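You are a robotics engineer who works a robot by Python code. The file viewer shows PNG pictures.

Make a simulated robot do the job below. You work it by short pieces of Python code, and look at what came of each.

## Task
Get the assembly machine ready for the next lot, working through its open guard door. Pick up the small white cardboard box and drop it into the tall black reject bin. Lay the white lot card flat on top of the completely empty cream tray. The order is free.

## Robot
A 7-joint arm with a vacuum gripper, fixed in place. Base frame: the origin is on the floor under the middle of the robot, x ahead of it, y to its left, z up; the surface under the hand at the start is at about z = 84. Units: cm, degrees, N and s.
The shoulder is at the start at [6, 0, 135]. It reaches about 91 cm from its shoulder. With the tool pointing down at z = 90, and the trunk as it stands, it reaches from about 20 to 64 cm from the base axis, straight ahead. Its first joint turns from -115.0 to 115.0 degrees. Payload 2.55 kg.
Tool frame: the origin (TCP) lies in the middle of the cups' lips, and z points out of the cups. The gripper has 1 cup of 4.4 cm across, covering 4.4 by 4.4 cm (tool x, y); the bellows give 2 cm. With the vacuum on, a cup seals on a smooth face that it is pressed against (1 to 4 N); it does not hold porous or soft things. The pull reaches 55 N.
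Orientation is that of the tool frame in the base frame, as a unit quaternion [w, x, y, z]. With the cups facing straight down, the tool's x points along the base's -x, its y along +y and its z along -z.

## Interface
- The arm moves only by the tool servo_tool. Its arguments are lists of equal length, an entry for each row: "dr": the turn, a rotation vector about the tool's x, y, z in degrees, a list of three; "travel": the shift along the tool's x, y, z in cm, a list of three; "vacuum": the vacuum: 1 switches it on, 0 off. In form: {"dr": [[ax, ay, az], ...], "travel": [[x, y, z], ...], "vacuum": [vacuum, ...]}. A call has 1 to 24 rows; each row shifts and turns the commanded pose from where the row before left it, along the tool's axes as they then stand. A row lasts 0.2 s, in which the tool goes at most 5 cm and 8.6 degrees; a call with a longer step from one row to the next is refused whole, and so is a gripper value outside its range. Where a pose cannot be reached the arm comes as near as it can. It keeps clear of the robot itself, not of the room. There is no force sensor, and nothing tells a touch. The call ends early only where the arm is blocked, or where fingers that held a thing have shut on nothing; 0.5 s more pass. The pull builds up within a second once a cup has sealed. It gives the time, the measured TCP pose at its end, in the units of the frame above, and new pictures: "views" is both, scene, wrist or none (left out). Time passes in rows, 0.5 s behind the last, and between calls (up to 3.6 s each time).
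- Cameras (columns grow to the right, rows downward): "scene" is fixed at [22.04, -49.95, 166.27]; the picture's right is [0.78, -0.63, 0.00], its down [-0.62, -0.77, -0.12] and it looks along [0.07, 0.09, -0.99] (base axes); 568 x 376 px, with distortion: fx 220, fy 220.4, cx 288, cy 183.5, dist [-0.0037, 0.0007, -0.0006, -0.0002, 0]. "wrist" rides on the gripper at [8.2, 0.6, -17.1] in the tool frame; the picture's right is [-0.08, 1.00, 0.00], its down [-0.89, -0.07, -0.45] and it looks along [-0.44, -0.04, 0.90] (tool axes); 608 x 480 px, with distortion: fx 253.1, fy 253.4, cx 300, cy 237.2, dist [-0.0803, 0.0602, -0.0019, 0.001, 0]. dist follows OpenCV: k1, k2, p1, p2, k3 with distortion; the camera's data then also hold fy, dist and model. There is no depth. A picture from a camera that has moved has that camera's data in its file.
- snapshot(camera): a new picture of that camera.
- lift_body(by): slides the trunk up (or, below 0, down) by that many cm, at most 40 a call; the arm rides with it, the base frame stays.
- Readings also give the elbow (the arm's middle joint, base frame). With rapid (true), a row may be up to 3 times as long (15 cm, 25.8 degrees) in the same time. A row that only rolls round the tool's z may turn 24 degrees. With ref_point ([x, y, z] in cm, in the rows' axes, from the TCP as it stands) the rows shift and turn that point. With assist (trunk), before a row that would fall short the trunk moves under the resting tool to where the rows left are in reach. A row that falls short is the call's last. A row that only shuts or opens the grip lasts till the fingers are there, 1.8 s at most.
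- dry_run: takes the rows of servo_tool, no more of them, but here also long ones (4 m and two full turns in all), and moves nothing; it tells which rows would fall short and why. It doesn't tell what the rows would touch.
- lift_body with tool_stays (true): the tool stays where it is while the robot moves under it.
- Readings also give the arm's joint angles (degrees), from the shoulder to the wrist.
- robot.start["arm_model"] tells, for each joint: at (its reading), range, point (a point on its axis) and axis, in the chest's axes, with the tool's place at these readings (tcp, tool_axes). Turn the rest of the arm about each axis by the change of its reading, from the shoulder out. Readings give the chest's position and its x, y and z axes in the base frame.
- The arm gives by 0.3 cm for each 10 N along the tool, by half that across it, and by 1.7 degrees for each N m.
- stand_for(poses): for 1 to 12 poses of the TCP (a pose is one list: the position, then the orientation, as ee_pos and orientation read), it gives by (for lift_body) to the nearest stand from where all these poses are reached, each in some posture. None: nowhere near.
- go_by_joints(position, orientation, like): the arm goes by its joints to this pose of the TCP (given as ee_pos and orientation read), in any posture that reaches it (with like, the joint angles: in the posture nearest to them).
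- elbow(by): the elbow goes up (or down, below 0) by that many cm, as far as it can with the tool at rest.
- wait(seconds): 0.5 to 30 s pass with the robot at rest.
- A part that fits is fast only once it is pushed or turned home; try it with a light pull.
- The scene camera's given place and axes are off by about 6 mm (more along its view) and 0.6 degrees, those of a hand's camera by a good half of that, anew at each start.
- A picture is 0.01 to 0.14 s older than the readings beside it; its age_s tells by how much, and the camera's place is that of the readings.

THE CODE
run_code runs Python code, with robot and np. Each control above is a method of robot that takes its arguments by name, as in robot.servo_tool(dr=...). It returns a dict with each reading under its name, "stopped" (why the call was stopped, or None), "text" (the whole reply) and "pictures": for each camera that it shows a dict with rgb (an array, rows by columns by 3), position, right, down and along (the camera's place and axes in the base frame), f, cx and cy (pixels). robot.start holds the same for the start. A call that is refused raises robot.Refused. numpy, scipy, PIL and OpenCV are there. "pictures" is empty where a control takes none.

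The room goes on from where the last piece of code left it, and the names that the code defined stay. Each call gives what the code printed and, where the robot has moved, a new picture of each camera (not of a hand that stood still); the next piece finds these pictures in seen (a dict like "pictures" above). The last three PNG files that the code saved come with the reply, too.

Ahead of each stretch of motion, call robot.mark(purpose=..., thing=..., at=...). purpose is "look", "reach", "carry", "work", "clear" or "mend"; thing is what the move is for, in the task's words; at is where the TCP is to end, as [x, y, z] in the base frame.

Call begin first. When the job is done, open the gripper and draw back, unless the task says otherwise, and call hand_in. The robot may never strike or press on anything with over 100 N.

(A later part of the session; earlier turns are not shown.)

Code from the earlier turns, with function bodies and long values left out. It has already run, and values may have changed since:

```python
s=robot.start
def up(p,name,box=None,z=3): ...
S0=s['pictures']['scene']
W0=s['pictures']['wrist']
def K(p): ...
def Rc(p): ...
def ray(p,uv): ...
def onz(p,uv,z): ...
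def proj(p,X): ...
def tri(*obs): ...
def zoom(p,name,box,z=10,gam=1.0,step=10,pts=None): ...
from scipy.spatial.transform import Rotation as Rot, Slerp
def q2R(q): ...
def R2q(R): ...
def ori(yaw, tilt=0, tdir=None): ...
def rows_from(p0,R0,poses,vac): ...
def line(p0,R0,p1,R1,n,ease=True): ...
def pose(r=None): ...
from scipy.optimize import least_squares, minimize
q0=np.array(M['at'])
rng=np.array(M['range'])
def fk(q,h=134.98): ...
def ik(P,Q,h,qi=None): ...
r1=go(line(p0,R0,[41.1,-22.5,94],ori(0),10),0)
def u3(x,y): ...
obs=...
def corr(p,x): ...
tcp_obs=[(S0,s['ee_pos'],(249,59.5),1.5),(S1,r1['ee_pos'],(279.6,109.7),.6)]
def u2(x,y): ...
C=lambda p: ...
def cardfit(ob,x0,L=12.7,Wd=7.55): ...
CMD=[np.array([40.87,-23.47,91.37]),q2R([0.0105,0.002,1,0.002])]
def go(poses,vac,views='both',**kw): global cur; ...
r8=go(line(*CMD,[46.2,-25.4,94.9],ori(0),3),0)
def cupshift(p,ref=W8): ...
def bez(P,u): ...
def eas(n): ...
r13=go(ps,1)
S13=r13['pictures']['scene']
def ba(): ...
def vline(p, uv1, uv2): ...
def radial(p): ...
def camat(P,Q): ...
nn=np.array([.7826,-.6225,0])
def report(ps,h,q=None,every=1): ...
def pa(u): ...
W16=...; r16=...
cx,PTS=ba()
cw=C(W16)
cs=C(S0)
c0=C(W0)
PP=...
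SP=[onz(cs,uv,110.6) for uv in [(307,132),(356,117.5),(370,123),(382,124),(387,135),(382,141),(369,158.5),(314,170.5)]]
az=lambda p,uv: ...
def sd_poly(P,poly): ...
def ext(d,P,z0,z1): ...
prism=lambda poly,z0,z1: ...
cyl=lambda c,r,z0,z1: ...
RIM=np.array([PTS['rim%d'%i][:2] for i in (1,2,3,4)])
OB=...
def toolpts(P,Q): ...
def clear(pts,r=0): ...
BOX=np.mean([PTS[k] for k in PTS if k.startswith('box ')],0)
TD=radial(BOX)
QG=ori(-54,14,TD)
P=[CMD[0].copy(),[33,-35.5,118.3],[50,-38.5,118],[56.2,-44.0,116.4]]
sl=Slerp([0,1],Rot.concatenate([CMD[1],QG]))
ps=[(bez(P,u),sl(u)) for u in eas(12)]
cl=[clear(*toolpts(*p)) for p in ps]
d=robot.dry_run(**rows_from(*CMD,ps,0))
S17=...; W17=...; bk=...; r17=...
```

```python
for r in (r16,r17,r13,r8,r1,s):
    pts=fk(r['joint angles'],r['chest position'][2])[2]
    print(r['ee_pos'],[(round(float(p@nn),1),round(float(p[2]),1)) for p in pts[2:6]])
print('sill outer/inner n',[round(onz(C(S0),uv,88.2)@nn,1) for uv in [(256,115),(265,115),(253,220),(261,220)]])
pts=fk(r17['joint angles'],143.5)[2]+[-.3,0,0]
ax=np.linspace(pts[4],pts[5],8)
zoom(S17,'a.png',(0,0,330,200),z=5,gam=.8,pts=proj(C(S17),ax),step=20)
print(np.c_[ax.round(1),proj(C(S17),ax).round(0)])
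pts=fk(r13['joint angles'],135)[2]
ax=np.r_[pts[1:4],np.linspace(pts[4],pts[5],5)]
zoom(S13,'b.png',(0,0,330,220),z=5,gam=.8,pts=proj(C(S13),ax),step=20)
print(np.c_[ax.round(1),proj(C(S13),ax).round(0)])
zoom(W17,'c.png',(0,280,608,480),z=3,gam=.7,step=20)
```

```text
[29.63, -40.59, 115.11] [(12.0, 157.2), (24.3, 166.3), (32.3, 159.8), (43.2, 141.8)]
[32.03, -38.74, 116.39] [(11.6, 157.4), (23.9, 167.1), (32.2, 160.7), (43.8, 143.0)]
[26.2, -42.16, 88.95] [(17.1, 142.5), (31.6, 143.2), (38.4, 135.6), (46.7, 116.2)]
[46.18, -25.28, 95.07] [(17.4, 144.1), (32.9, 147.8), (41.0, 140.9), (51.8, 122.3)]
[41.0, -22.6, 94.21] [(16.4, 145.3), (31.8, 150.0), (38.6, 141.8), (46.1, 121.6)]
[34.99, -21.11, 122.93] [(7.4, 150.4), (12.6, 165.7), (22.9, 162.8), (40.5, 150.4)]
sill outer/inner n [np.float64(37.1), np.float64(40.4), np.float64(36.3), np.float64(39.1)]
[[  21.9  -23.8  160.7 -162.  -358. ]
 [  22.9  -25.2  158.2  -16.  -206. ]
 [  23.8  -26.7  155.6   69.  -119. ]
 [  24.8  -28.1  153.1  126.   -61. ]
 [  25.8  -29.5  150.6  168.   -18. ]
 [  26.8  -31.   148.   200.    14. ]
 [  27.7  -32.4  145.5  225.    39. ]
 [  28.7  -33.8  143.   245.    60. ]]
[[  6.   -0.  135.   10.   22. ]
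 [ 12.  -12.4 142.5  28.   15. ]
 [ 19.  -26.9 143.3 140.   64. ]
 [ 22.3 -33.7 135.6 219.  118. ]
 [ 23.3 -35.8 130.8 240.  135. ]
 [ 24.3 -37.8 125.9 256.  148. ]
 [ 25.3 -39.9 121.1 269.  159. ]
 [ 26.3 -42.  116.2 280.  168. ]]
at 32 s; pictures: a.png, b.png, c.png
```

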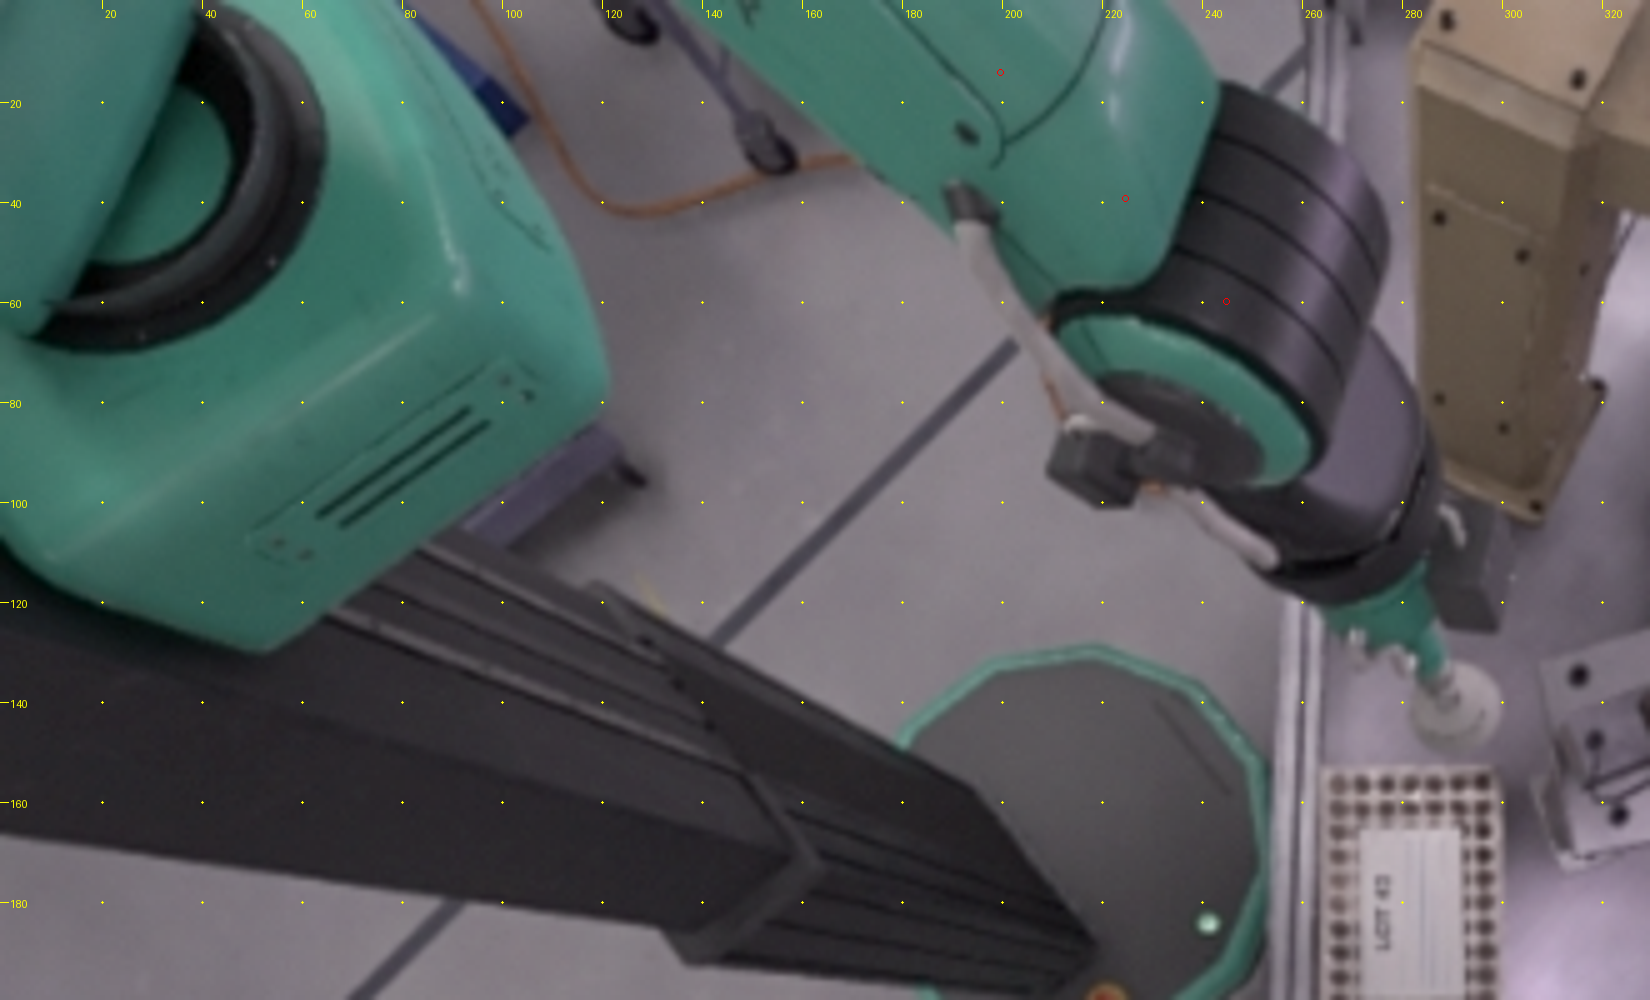

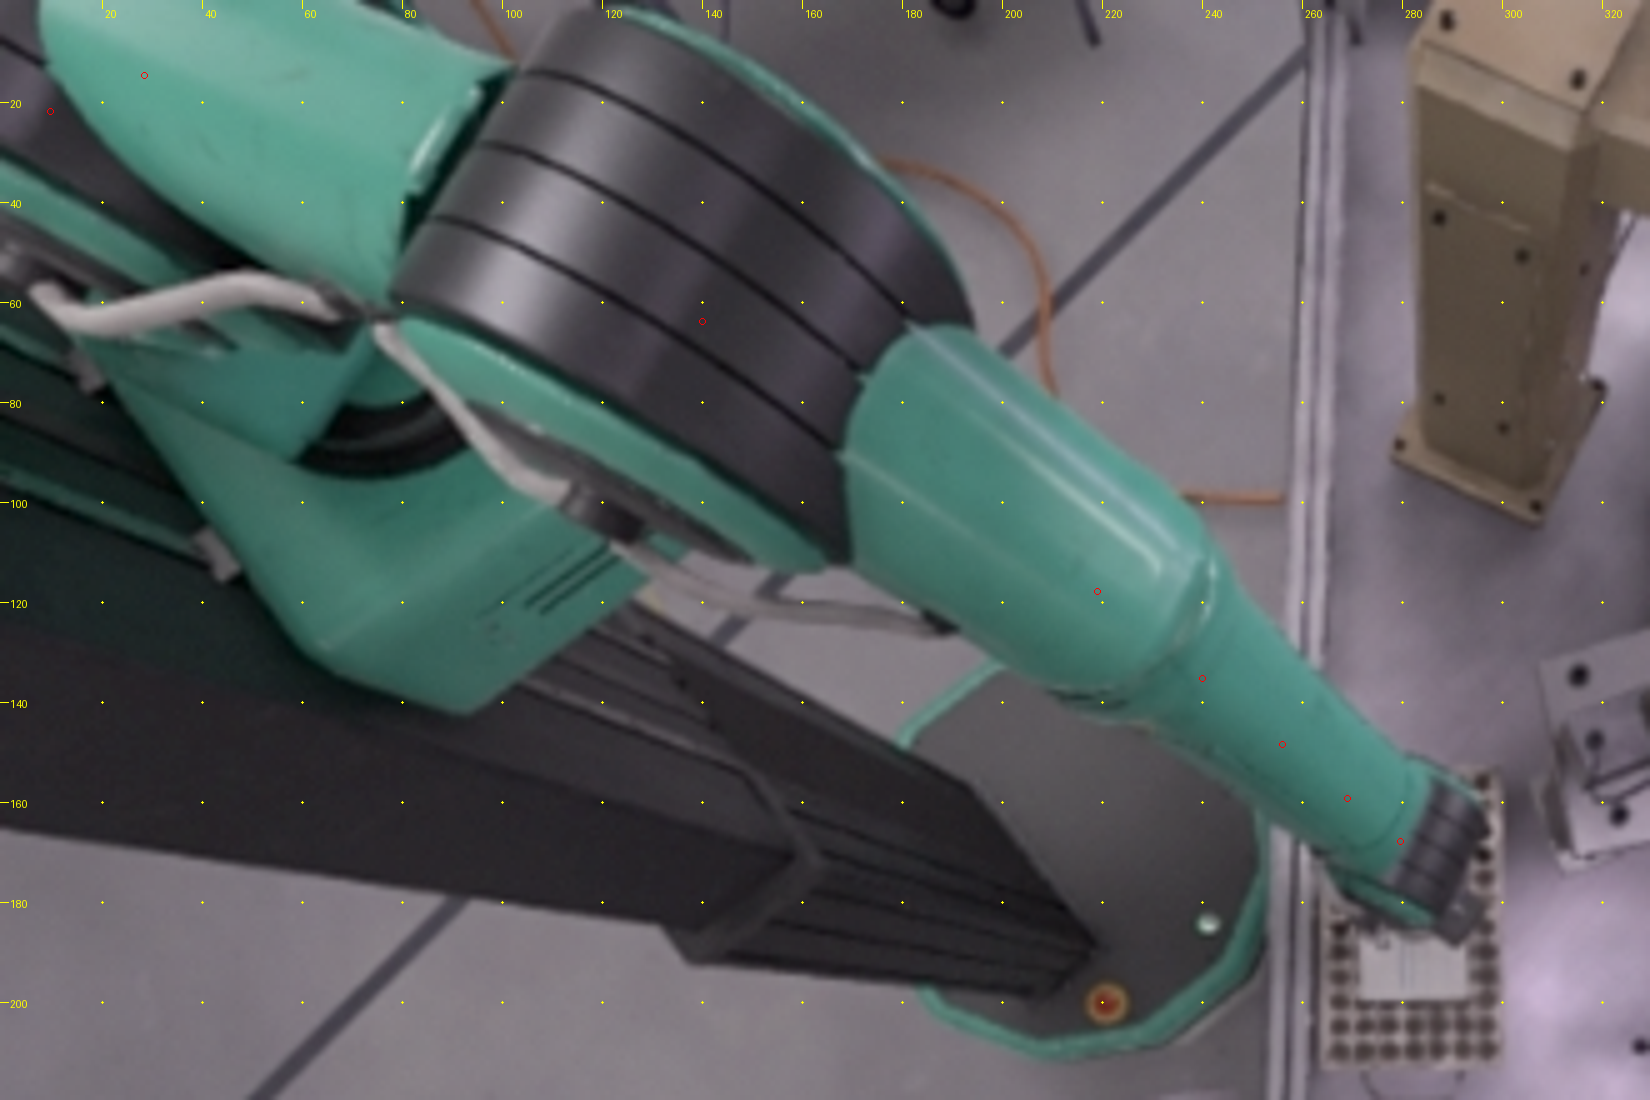

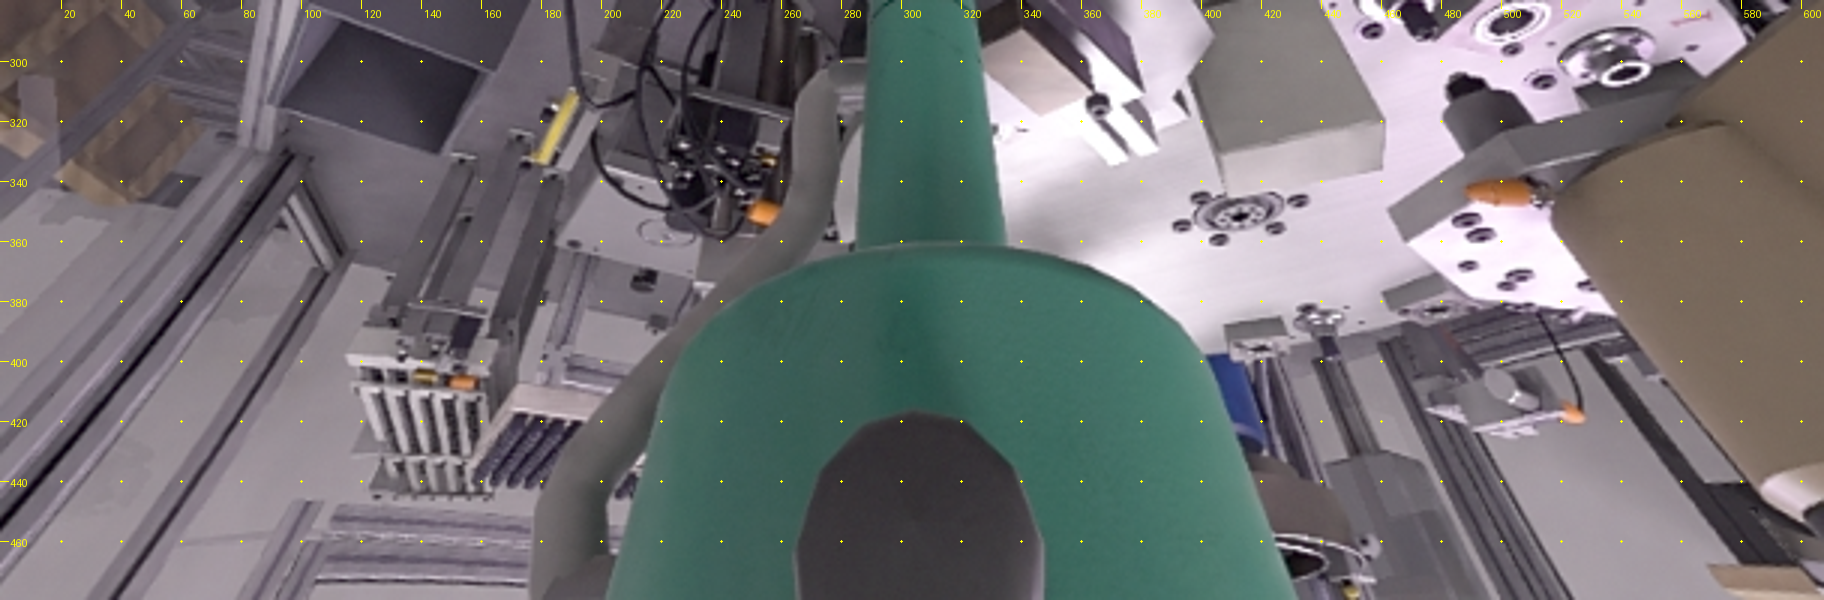

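```python
tt=np.array([.6225,.7826,0])
for z in (158,159,160,161,162):
    L=np.array([nn*40.2+tt*t+[0,0,z] for t in np.linspace(-33,40,74)]);c=(L-cs['position'])@Rc(cs);uv=c[:,:2]/c[:,2:]*220+[288,183.5]
    m=(c[:,2]>0)&(uv[:,0]>0)&(uv[:,1]>0)&(uv[:,1]<376);print(z,'would show up to column',uv[m,0].max().round() if m.any() else None)
OB['header']=prism([(nn*a+tt*b)[:2] for a,b in [(36,-40),(40.6,-40),(40.6,60),(36,60)]],160.7,200)
OB['dial']=cyl([77.2,-60.3],30,100,104.3)
OB['slide post']=prism([(39.3,-41),(43.6,-42.6),(42,-46.6),(37.8,-45)],84,110)
def armpts(q,h):
    p=fk(q,h)[2]
    A=np.r_[np.linspace(p[1],p[2],5),np.linspace(p[2],p[3],6),[p[3]],np.linspace(p[3],p[4],7),np.linspace(p[4],p[5],12),[p[5]]]
    r=np.r_[np.full(11,5.2),6.2,np.linspace(4.6,4.2,7),np.linspace(3.7,3.2,12),4.6];return A,r
def ik(P,Q,h,qi=None,q3=None):
    qi=np.clip(q0 if qi is None else qi,rng[:,0]+.1,rng[:,1]-.1)
    def f(q):
        p,R,_=fk(q,h); return np.r_[p-P,(R*Q.inv()).as_rotvec(degrees=True)*1.0,0.001*(q[2]-5)]
    r=least_squares(f,qi,bounds=(rng[:,0],rng[:,1])); return r.x,np.linalg.norm(r.fun[:6])
for r in (r16,r17): print(clear(*armpts(r['joint angles'],143.55)))
for h in (143.6,135):
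  for azd in (-40,-70):
    print('h',h,'az',azd)
    for rw in (36,40,45,50,54,57,59,61):
        row=[]
        for zw in (130,134,137,140,143):
            Q=ori(azd,30);Wp=np.array([5.97+rw*np.cos(np.radians(azd)),rw*np.sin(np.radians(azd)),zw])
            q,e=ik(Wp+Q.apply([0,0,27.3]),Q,h,np.array([-azd,50,5,80,0,20,0.]));A,r=armpts(q,h);row.append(round(float((OB['header'](A)-r).min()),1))
        print(rw,row)
```

```text
158 would show up to column 103.0
159 would show up to column 80.0
160 would show up to column 50.0
161 would show up to column 10.0
162 would show up to column None
[(-0.3, 'header'), (15.9, 'post')]
[(-0.5, 'header'), (18.6, 'post')]
h 143.6 az -40
36 [-1.4, -0.1, -0.3, -0.3, 0.5]
40 [-1.9, -0.8, -1.2, -1.3, -1.5]
45 [-1.5, -1.6, -1.7, -2.5, -3.3]
50 [0.4, -1.6, -1.9, -2.1, -3.3]
54 [3.2, 0.4, -1.1, -1.9, -2.1]
57 [6.1, 3.1, 1.1, -0.4, -1.5]
59 [8.8, 5.5, 3.4, 1.6, 0.1]
61 [13.0, 8.9, 6.6, 4.6, 2.9]
h 143.6 az -70
36 [2.5, 3.5, 3.2, 3.7, 4.3]
40 [2.0, 2.7, 2.2, 2.5, 2.4]
45 [1.8, 2.2, 1.4, 0.4, 0.3]
50 [2.6, 1.8, 1.6, 0.3, -1.1]
54 [4.6, 2.7, 1.9, 1.2, -0.3]
57 [7.0, 4.5, 3.1, 2.2, 1.1]
59 [9.4, 6.5, 4.7, 3.4, 2.5]
61 [13.5, 9.6, 7.4, 5.7, 4.4]
h 135 az -40
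36 [4.2, 4.8, 4.5, 4.8, 4.9]
40 [3.3, 3.9, 3.3, 2.7, 3.0]
45 [2.9, 3.3, 2.8, 1.8, 0.7]
50 [4.0, 3.0, 2.9, 2.3, 1.1]
54 [6.2, 4.4, 3.6, 3.1, 2.5]
57 [8.7, 6.6, 5.4, 4.5, 3.8]
59 [11.0, 8.7, 7.4, 6.3, 5.5]
61 [14.1, 11.7, 10.3, 9.2, 8.4]
h 135 az -70
36 [7.3, 7.6, 7.5, 8.0, 7.8]
40 [6.4, 6.6, 6.0, 6.0, 6.0]
45 [5.8, 6.1, 5.1, 4.2, 3.9]
50 [6.3, 5.8, 5.3, 4.0, 2.7]
54 [7.8, 6.6, 6.1, 5.0, 3.5]
57 [9.8, 8.1, 7.2, 6.6, 5.1]
59 [11.8, 9.9, 8.7, 7.9, 6.7]
61 [14.6, 12.5, 11.2, 10.2, 8.9]
at 32 s; pictures: none, as the robot has not moved
```

```python
robot.mark(purpose='mend',thing='small white cardboard box',at=[float(v) for v in CMD[0]])
cur=robot.lift_body(by=-8.6,tool_stays=True);print(cur['text'])
H=cur['chest position'][2]
print(clear(*armpts(cur['joint angles'],H)),np.array(cur['ee_pos'])-CMD[0])
```

```text
time_s: 33.3
ee_pos: [32.16, -38.68, 116.31]
orientation: [0.095, 0.425, 0.898, -0.055]
joint angles: [56.0, 18.5, 9.2, 106.0, 0.3, 33.6, -5.5]
elbow: [14.58, -12.98, 162.2]
trunk travel left (down, up): [-90.1, 8.9]
chest position: [0.07, -0.14, 135.19]
chest axes: [[1.0, 0.0, -0.0001], [0.0, 1.0, 0.0001], [0.0001, -0.0001, 1.0]]
[(3.5, 'header'), (18.4, 'post')] [ 0.13  0.06 -0.08]
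at 33 s; pictures: scene, wrist
```

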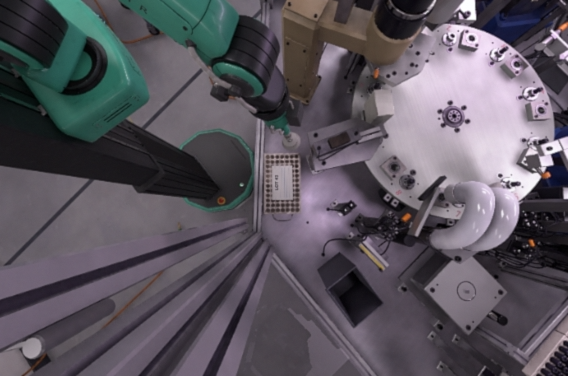

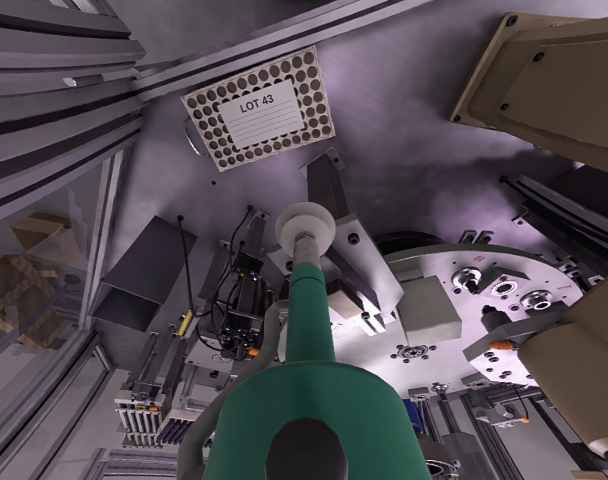

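```python
CMD[0],CMD[1]=pose()
for t in (15.5,16,16.5,17,17.5):
    Q=ori(-54,t,TD)
    for G in (BOX+[.11,-.1,-.3],BOX+[0,0,.6],np.array([56.4,-43.9,116.0])):
        q,e=ik(G,Q,H);print(t,G.round(1),q.round(1),round(e,2))
def check(ps,h,q=None,extra=None,every=1):
    q=np.array(cur['joint angles']) if q is None else q;m=99
    for i,(P,Q) in enumerate(ps):
        q,e=ik(P,Q,h,q);a=clear(*armpts(q,h));t=clear(*toolpts(P,Q));x=extra(P,Q) if extra else [(99,'')]
        m=min(m,a[0][0],t[0][0],x[0][0])
        if i%every==0 or i==len(ps)-1: print(i,np.round(P,1),q.round(0),round(e,2),a[0],t[0],x if extra else '')
    return m
QG=ori(-54,17,TD)
P=[CMD[0].copy(),[36,-34.5,113.5],[50,-37.5,114.5],[53,-41,116.4],[56.4,-43.9,116.0]]
sl=Slerp([0,1],Rot.concatenate([CMD[1],QG]))
def lean(deg,azd):
    a=np.radians(azd);return Rot.from_rotvec(np.array([np.sin(a),-np.cos(a),0])*np.radians(deg))
ps=[(bez(P,u),lean(13*np.sin(np.pi*u),-45)*sl(u)) for u in eas(13)]
print(check(ps,H))
print(robot.dry_run(**rows_from(*CMD,ps,0))['text'])
boxp=prism([PTS[k][:2] for k in ('box near-left(top,-y)','box near +y','box far +y','box far -y')],105.8,113.6)
print([round(float((boxp(toolpts(*p)[0])-toolpts(*p)[1]).min()),1) for p in ps])
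```

```text
15.5 [ 58.  -45.  113.3] [ 40.9  69.5 -12.8  52.3  -0.   55.   13.1] 0.67
15.5 [ 57.9 -44.9 114.2] [ 40.9  68.  -12.8  53.8  -0.   55.   13.2] 0.82
15.5 [ 56.4 -43.9 116. ] [ 41.1  63.4 -12.7  58.8   0.   55.   12.9] 0.11
16 [ 58.  -45.  113.3] [ 40.9  69.8 -12.8  51.8  -0.   55.   13.1] 0.36
16 [ 57.9 -44.9 114.2] [ 40.9  68.3 -12.8  53.2  -0.   55.   13.2] 0.51
16 [ 56.4 -43.9 116. ] [41.1 56.2  2.  50.8  0.  55.  12.9] 0.0
16.5 [ 58.  -45.  113.3] [ 40.9  70.  -12.7  51.2  -0.   55.   13.1] 0.06
16.5 [ 57.9 -44.9 114.2] [ 40.9  68.5 -12.8  52.7  -0.   55.   13.2] 0.2
16.5 [ 56.4 -43.9 116. ] [41.1 54.4  5.  50.   0.  54.2 12.9] 0.0
17 [ 58.  -45.  113.3] [40.9 62.3  3.3 42.5 -0.  55.  13.1] 0.0
17 [ 57.9 -44.9 114.2] [40.9 63.4 -2.1 46.7 -0.  55.  13.2] 0.0
17 [ 56.4 -43.9 116. ] [41.1 53.8  5.  51.2  0.  53.  12.9] 0.0
17.5 [ 58.  -45.  113.3] [40.9 60.9  5.  42.7 -0.  53.9 13.1] 0.0
17.5 [ 57.9 -44.9 114.2] [40.9 59.8  5.  43.2 -0.  54.5 13.2] 0.0
17.5 [ 56.4 -43.9 116. ] [41.1 53.2  5.  52.4  0.  51.9 12.9] 0.0
0 [ 32.8 -38.1 115.9] [ 55.  20.   5. 111.   1.  30.  -5.] 0.0 (3.8, 'header') (2.8, 'slide') 
1 [ 34.1 -37.5 115.4] [ 53.  20.   5. 113.   1.  25.  -3.] 0.0 (4.0, 'header') (2.6, 'slide') 
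2 [ 36.1 -37.  115. ] [ 51.  20.   5. 115.   1.  20.  -1.] 0.0 (3.9, 'header') (2.5, 'slide') 
3 [ 38.8 -36.8 114.7] [ 48.  22.   5. 114.  -0.  16.   4.] 0.0 (3.5, 'header') (3.1, 'slide') 
4 [ 41.8 -37.  114.7] [ 45.  24.   5. 112.  -3.  14.  10.] 0.0 (2.9, 'header') (3.6, 'slide plate') 
5 [ 45.  -37.7 114.8] [ 43.  27.   5. 107.  -6.  14.  15.] 0.0 (2.3, 'header') (3.8, 'slide plate') 
6 [ 48.  -38.6 115.1] [ 42.  30.   5. 101.  -7.  16.  17.] 0.0 (2.0, 'header') (4.1, 'slide plate') 
7 [ 50.5 -39.7 115.4] [41. 34.  5. 93. -5. 21. 16.] 0.0 (1.9, 'header') (4.1, 'slide') 
8 [ 52.5 -40.8 115.7] [41. 38.  5. 84. -3. 28. 15.] 0.0 (2.1, 'header') (2.7, 'orange') 
9 [ 54.  -41.9 115.9] [41. 42.  5. 75. -2. 35. 14.] 0.0 (2.8, 'header') (1.8, 'orange') 
10 [ 55.1 -42.8 116. ] [41. 46.  5. 66. -1. 42. 13.] 0.0 (3.3, 'header') (1.8, 'orange') 
11 [ 55.9 -43.5 116. ] [41. 51.  5. 58. -0. 49. 13.] 0.0 (4.3, 'header') (2.0, 'orange') 
12 [ 56.4 -43.9 116. ] [41. 54.  5. 51.  0. 53. 13.] 0.0 (5.1, 'press cyl') (2.0, 'press plate') 
1.8
every row is in reach
[21.1, 20.1, 18.5, 16.4, 13.7, 10.8, 8.0, 5.6, 4.0, 3.1, 2.6, 2.3, 2.1]
at 33 s; pictures: scene, wrist
```

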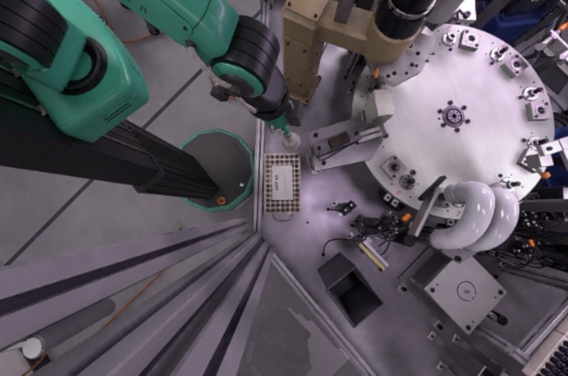

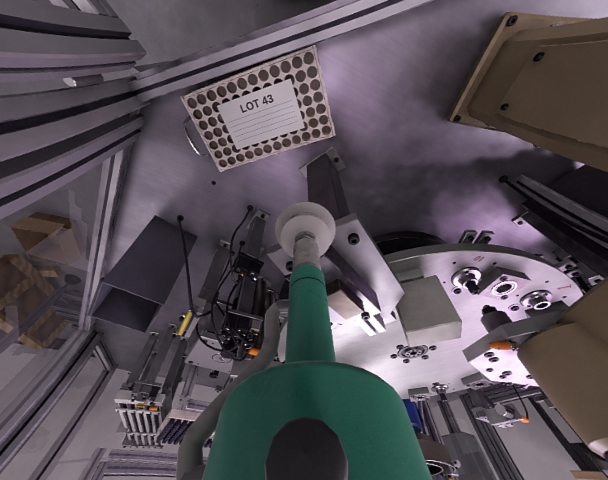

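```python
P=[CMD[0].copy(),[36,-34.5,113],[50,-37.5,112.5],[53,-41,116.2],[56.4,-43.9,116.0]]
ps=[(bez(P,u),lean(11*np.sin(np.pi*u),-44)*sl(u)) for u in eas(15)]
m=check(ps,H,every=2);d=robot.dry_run(**rows_from(*CMD,ps,0));print(m,d['text'])
if m>1.6 and 'every row' in d['text']:
    robot.mark(purpose='reach',thing='small white cardboard box',at=[57.9,-44.9,113.4])
    r18=go(ps,0);W18=r18['pictures']['wrist'];S18=r18['pictures']['scene']
    zoom(W18,'a.png',(190,110,450,330),z=6,gam=1.0,pts=proj(C(W18),[PTS[k] for k in bk]))
    zoom(S18,'b.png',(280,0,470,150),z=7,gam=.9)
```

```text
0 [ 32.7 -38.2 115.9] [ 55.  20.   5. 110.   1.  31.  -5.] 0.0 (3.7, 'header') (2.8, 'slide') 
2 [ 35.2 -37.1 114.8] [ 52.  21.   5. 113.   1.  23.  -2.] 0.0 (3.7, 'header') (2.4, 'slide') 
4 [ 39.8 -36.8 114. ] [ 47.  24.   5. 112.  -1.  17.   5.] 0.0 (3.1, 'header') (2.9, 'slide plate') 
6 [ 45.2 -37.7 113.9] [ 43.  29.   5. 105.  -5.  16.  13.] 0.0 (2.4, 'header') (3.0, 'slide plate') 
8 [ 50.  -39.5 114.6] [41. 35.  5. 93. -4. 22. 15.] 0.0 (2.0, 'header') (3.7, 'slide plate') 
10 [ 53.3 -41.4 115.4] [41. 41.  5. 78. -2. 33. 14.] 0.0 (2.6, 'header') (2.3, 'orange') 
12 [ 55.3 -43.  115.9] [41. 48.  5. 63. -1. 45. 13.] 0.0 (3.6, 'header') (1.9, 'orange') 
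14 [ 56.4 -43.9 116. ] [41. 54.  5. 51.  0. 53. 13.] 0.0 (5.1, 'press cyl') (2.0, 'press plate') 
1.9 every row is in reach
time_s: 37.4
ee_pos: [56.45, -43.82, 115.92]
orientation: [0.143, 0.449, 0.881, -0.034]
joint angles: [41.1, 56.8, -1.9, 55.7, 0.3, 52.5, 12.7]
elbow: [27.13, -18.64, 149.97]
joints allow a turn about the tool's z of: [160.0, -180.0]
trunk travel left (down, up): [-90.1, 8.9]
chest position: [0.04, -0.11, 135.2]
chest axes: [[1.0, 0.0, -0.0011], [0.0, 1.0, 0.0006], [0.0011, -0.0006, 1.0]]
off [ 0.05  0.08 -0.08] [ 0.17 -0.02  0.01]
at 37 s; pictures: scene, wrist, a.png, b.png
```

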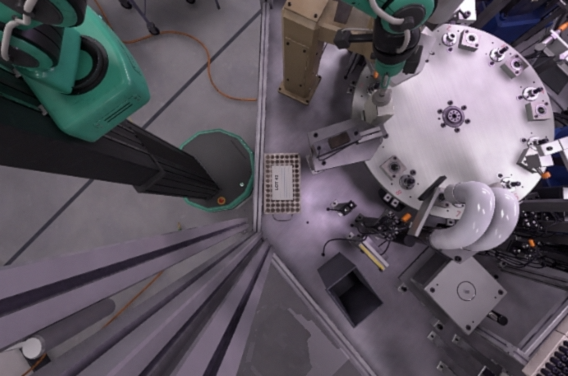

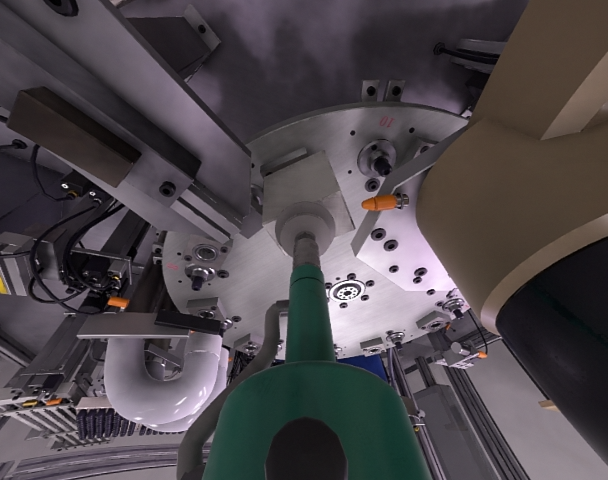

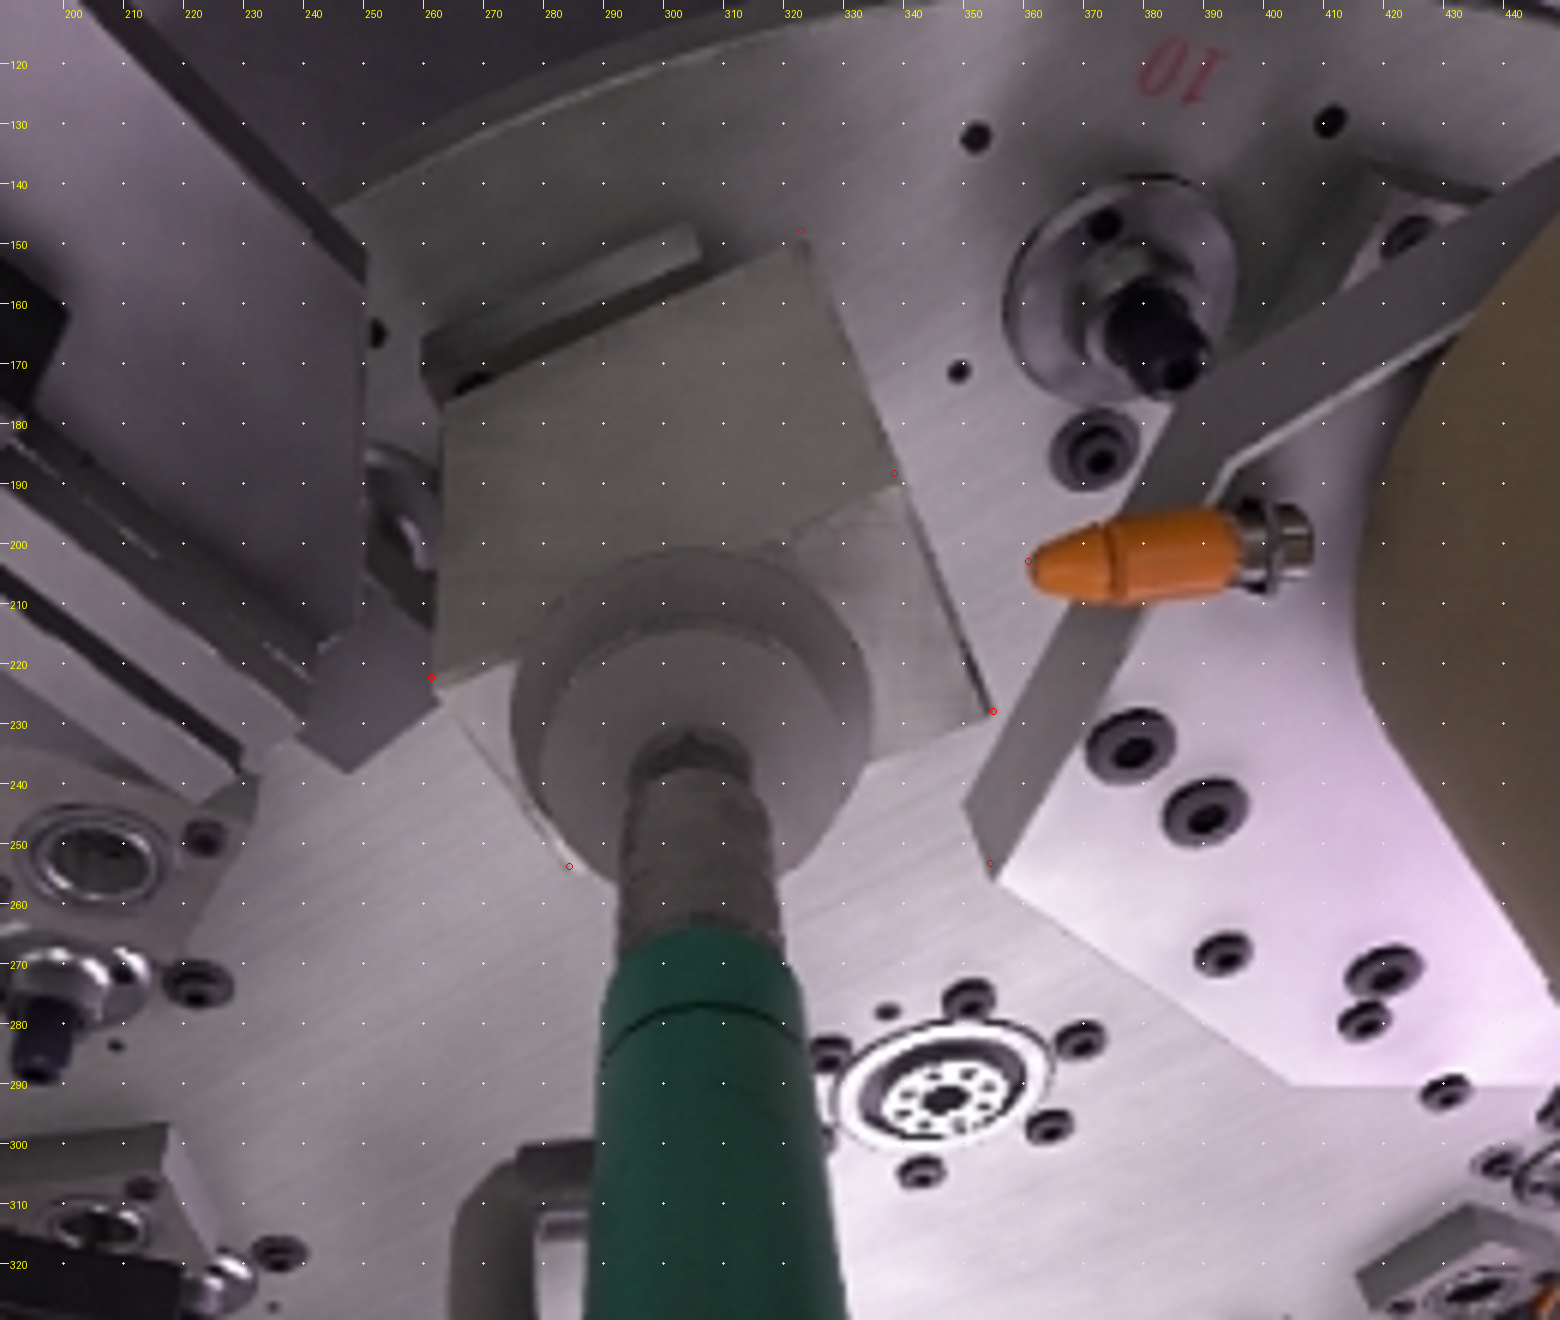

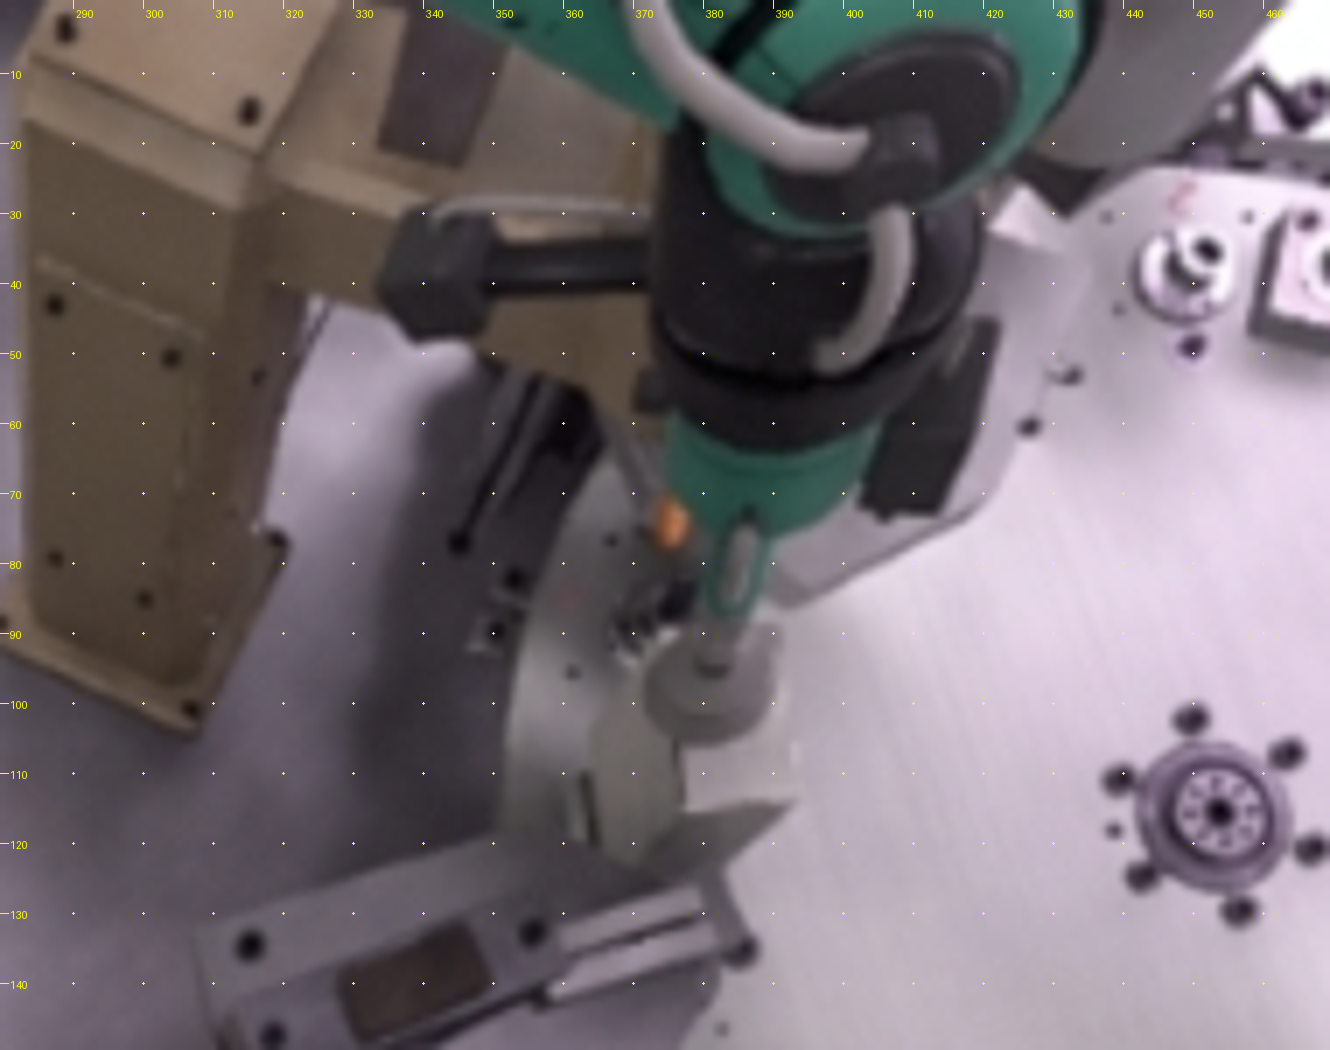

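```python
add={'box near-left(top,-y)':(261.3,224.3),'box near +y':(339.7,189.3),'box far +y':(355.5,229),'box far -y':(284.3,256),'dial centre':(347,292.5),
'dialhole':(352.1,132.1),'dialhole2':(411.3,129.6),'box0 bottom':(324,149),'press plate corner':(355,256.5),'orange tip':(361,204),'press plate bolt':(377.7,234.3)}
for k,v in add.items(): obs[k].append((W18,v))
obs['pp low corner']=[(W18,(349.8,243.5)),(W16,(493.5,365)),(S0,(392.5,86.5))]
obs['pp A']=[(W18,(393.8,187.3)),(W16,(552,355.7))]
obs['sp corner']=[(W18,(250.3,158)),(W16,(432,303)),(W0,(167.5,303))]
obs['pin top']=[(W18,(386,171.5)),(W16,(503,303)),(W0,(219,344))]
tcp_obs.append((S18,r18['ee_pos'],(381,96.5),1.0))
cx,PTS=ba()
bt=np.array([PTS[k] for k in ('box near-left(top,-y)','box near +y','box far +y','box far -y')]);BOX=bt.mean(0)
print(BOX,np.linalg.norm(bt-np.roll(bt,1,0),axis=1))
cw=C(W18)
b2=np.array([onz(cw,add[k],BOX[2]) for k in ('box near-left(top,-y)','box near +y','box far +y','box far -y')]);print(b2.round(2),b2.mean(0),np.linalg.norm(b2-np.roll(b2,1,0),axis=1))
print('slide plate',[onz(cw,uv,110.7).round(1) for uv in [(250.3,158),(249.5,209),(261,219),(263.5,227),(247,238.5)]])
print('nest',[onz(cw,uv,105.9).round(1) for uv in [(306.5,152),(260,173)]])
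```

```text
cam [-0.11  0.26 -0.78 -0.51  0.33  0.22 -0.39  0.38  0.26  0.21 -0.19  0.11] rms 0.52
card c1 [ 43.71 -30.23  84.27] [0.1  0.09 0.14]
card c3 [ 38.65 -16.3   84.27] [0.11 0.1  0.14]
card c4 [ 33.98 -22.13  84.26] [0.09 0.09 0.14]
tray c1 [ 38.29 -37.28  86.39] [0.09 0.09 0.17]
hole a [ 36.34 -37.46  86.46] [0.09 0.08 0.17]
hole d [ 27.88 -30.84  86.44] [0.08 0.08 0.18]
hole e [ 29.7  -45.98  86.45] [0.1  0.13 0.18]
foot bolt [ 41.57 -40.84  85.35] [0.1  0.1  0.18]
tan foot bolt [ 48.34 -12.64  86.39] [0.17 0.14 0.28]
tan side bolt2 [ 49.88 -15.65  94.78] [0.14 0.1  0.19]
table hole [80.44 14.85 84.26] [0.33 0.27 0.14]
led [  8.6  -20.05  26.5 ] [0.29 0.22 1.2 ]
box near-left(top,-y) [ 54.12 -46.52 113.84] [0.13 0.12 0.17]
box near +y [ 57.81 -40.76 113.84] [0.14 0.11 0.17]
box far +y [ 61.55 -43.27 113.81] [0.17 0.12 0.17]
box far -y [ 57.7  -49.02 113.72] [0.15 0.14 0.17]
dial centre [ 77.04 -60.2  104.86] [0.28 0.22 0.23]
plate bolt1 [ 39.47 -40.06 111.24] [0.13 0.1  0.2 ]
plate bolt2 [ 36.18 -47.08 111.4 ] [0.12 0.17 0.23]
slide bolt [ 37.06 -43.65 114.15] [0.11 0.12 0.18]
slide bolt2 [ 46.64 -46.52 114.27] [0.15 0.13 0.18]
brown corner [ 44.46 -44.85 115.31] [0.15 0.16 0.21]
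brown corner2 [ 39.83 -43.5  115.15] [0.12 0.14 0.2 ]
dialhole [ 60.04 -38.29 104.43] [0.16 0.1  0.2 ]
dialhole2 [ 65.33 -34.82 104.44] [0.2  0.11 0.21]
tablehole [ 24.16 -59.08  84.27] [0.14 0.16 0.14]
cable hole [ 21.31 -71.4   84.67] [0.17 0.3  0.35]
bin corner [ 26.51 -74.67  84.27] [0.17 0.2  0.14]
tray c2 [ 24.35 -54.78  86.72] [0.14 0.25 0.43]
tray c3 [ 13.87 -46.56  86.37] [0.14 0.16 0.25]
tray c4 [ 27.55 -28.96  86.83] [0.13 0.13 0.6 ]
hole b [ 24.13 -53.02  86.44] [0.12 0.14 0.19]
hole c [ 15.73 -46.36  86.43] [0.11 0.13 0.18]
tan top bolt b [ 51.72 -13.78 120.9 ] [0.27 0.16 0.26]
tan side bolt [ 49.85 -15.65 111.78] [0.26 0.15 0.37]
k1 [ 43.97 -31.89  84.28] [0.1  0.1  0.14]
k3 [ 42.23 -17.04  84.27] [0.1  0.11 0.14]
k4 [ 36.18 -21.73  84.27] [0.09 0.09 0.14]
tan side bolt3 [ 51.97 -20.16  94.79] [0.2  0.1  0.24]
rim1 [ 26.41 -74.18 104.46] [0.17 0.25 0.25]
rim2 [ 15.98 -73.79 104.45] [0.17 0.25 0.24]
rim3 [ 15.71 -86.24 104.4 ] [0.22 0.36 0.28]
rim4 [ 25.98 -86.41 104.34] [0.21 0.3  0.26]
bin corner2 [ 16.14 -73.98  84.67] [0.2  0.33 0.43]
box0 bottom [ 57.92 -40.83 106.06] [0.15 0.11 0.2 ]
press plate corner [ 60.55 -43.46 117.28] [0.16 0.12 0.16]
orange tip [ 57.47 -39.44 117.69] [0.13 0.1  0.15]
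press plate bolt [ 60.44 -40.91 117.44] [0.15 0.11 0.16]
yellow1 [ 30.66 -70.06 106.41] [0.18 0.3  0.27]
yellow2 [ 31.41 -78.81 106.68] [0.18 0.25 0.24]
pp low corner [ 60.54 -43.54 115.85] [0.16 0.12 0.16]
pp A [ 58.72 -37.63 117.31] [0.14 0.1  0.16]
sp corner [ 51.37 -43.21 110.67] [0.12 0.1  0.18]
pin top [ 64.19 -39.09 107.66] [0.19 0.12 0.2 ]
[ 57.79742536 -44.88931616 113.80344069] [4.37633736 6.84284675 4.50447369 6.92327698]
[[ 54.22 -46.59 113.8 ]
 [ 57.93 -40.76 113.8 ]
 [ 61.66 -43.27 113.8 ]
 [ 57.77 -49.02 113.8 ]] [ 57.89906671 -44.91184448 113.80344069] [4.29886363 6.90951318 4.49359849 6.94100119]
slide plate [array([ 51.5, -43.2, 110.7]), array([ 53.5, -47.8, 110.7]), array([ 55. , -48.3, 110.7]), array([ 55.6, -49.1, 110.7]), array([ 54.8, -51.3, 110.7])]
nest [array([ 56.7, -42. , 105.9]), array([ 53.7, -46.3, 105.9])]
at 37 s; pictures: none, as the robot has not moved
```

```python
P=[CMD[0].copy(),[57.7,-44.8,115.4],[57.97,-45.0,114.15]]
ps=[(bez(P,u),QG) for u in eas(5)]
print(check(ps,H,every=4))
r19=go(ps,0);W19=r19['pictures']['wrist'];S19=r19['pictures']['scene']
print(cupshift(W18),cupshift(W19,W18))
zoom(W19,'a.png',(230,110,400,300),z=7,gam=.9,pts=proj(C(W19),b2))
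zoom(S19,'b.png',(350,70,420,140),z=14,gam=1)
```

```text
0 [ 56.7 -44.1 115.8] [41. 55.  5. 49.  0. 54. 13.] 0.0 (4.8, 'press cyl') (1.8, 'press plate') 
4 [ 58.  -45.  114.2] [41. 65. -6. 48. -0. 55. 13.] 0.0 (4.0, 'press cyl') (1.3, 'press plate') 
1.1
time_s: 38.6
ee_pos: [57.92, -45.07, 114.12]
orientation: [0.142, 0.449, 0.882, -0.033]
joint angles: [41.1, 64.2, -3.7, 47.4, 0.3, 55.2, 12.8]
elbow: [28.35, -19.38, 146.5]
joints allow a turn about the tool's z of: [160.0, -180.0]
trunk travel left (down, up): [-90.1, 8.9]
chest position: [0.05, -0.12, 135.21]
chest axes: [[1.0, 0.0, -0.0012], [0.0, 1.0, 0.0007], [0.0012, -0.0007, 1.0]]
off [-0.05 -0.07 -0.03] [0.32 0.04 0.07]
[(-0.3, -0.1, 0.84), (0.4, -0.4, 0.82), (1.0, -0.1, 0.63)] [(0.1, 0.8, 0.97), (-2.0, 1.1, 0.87), (-0.2, 0.1, 0.92)]
at 39 s; pictures: scene, wrist, a.png, b.png
```

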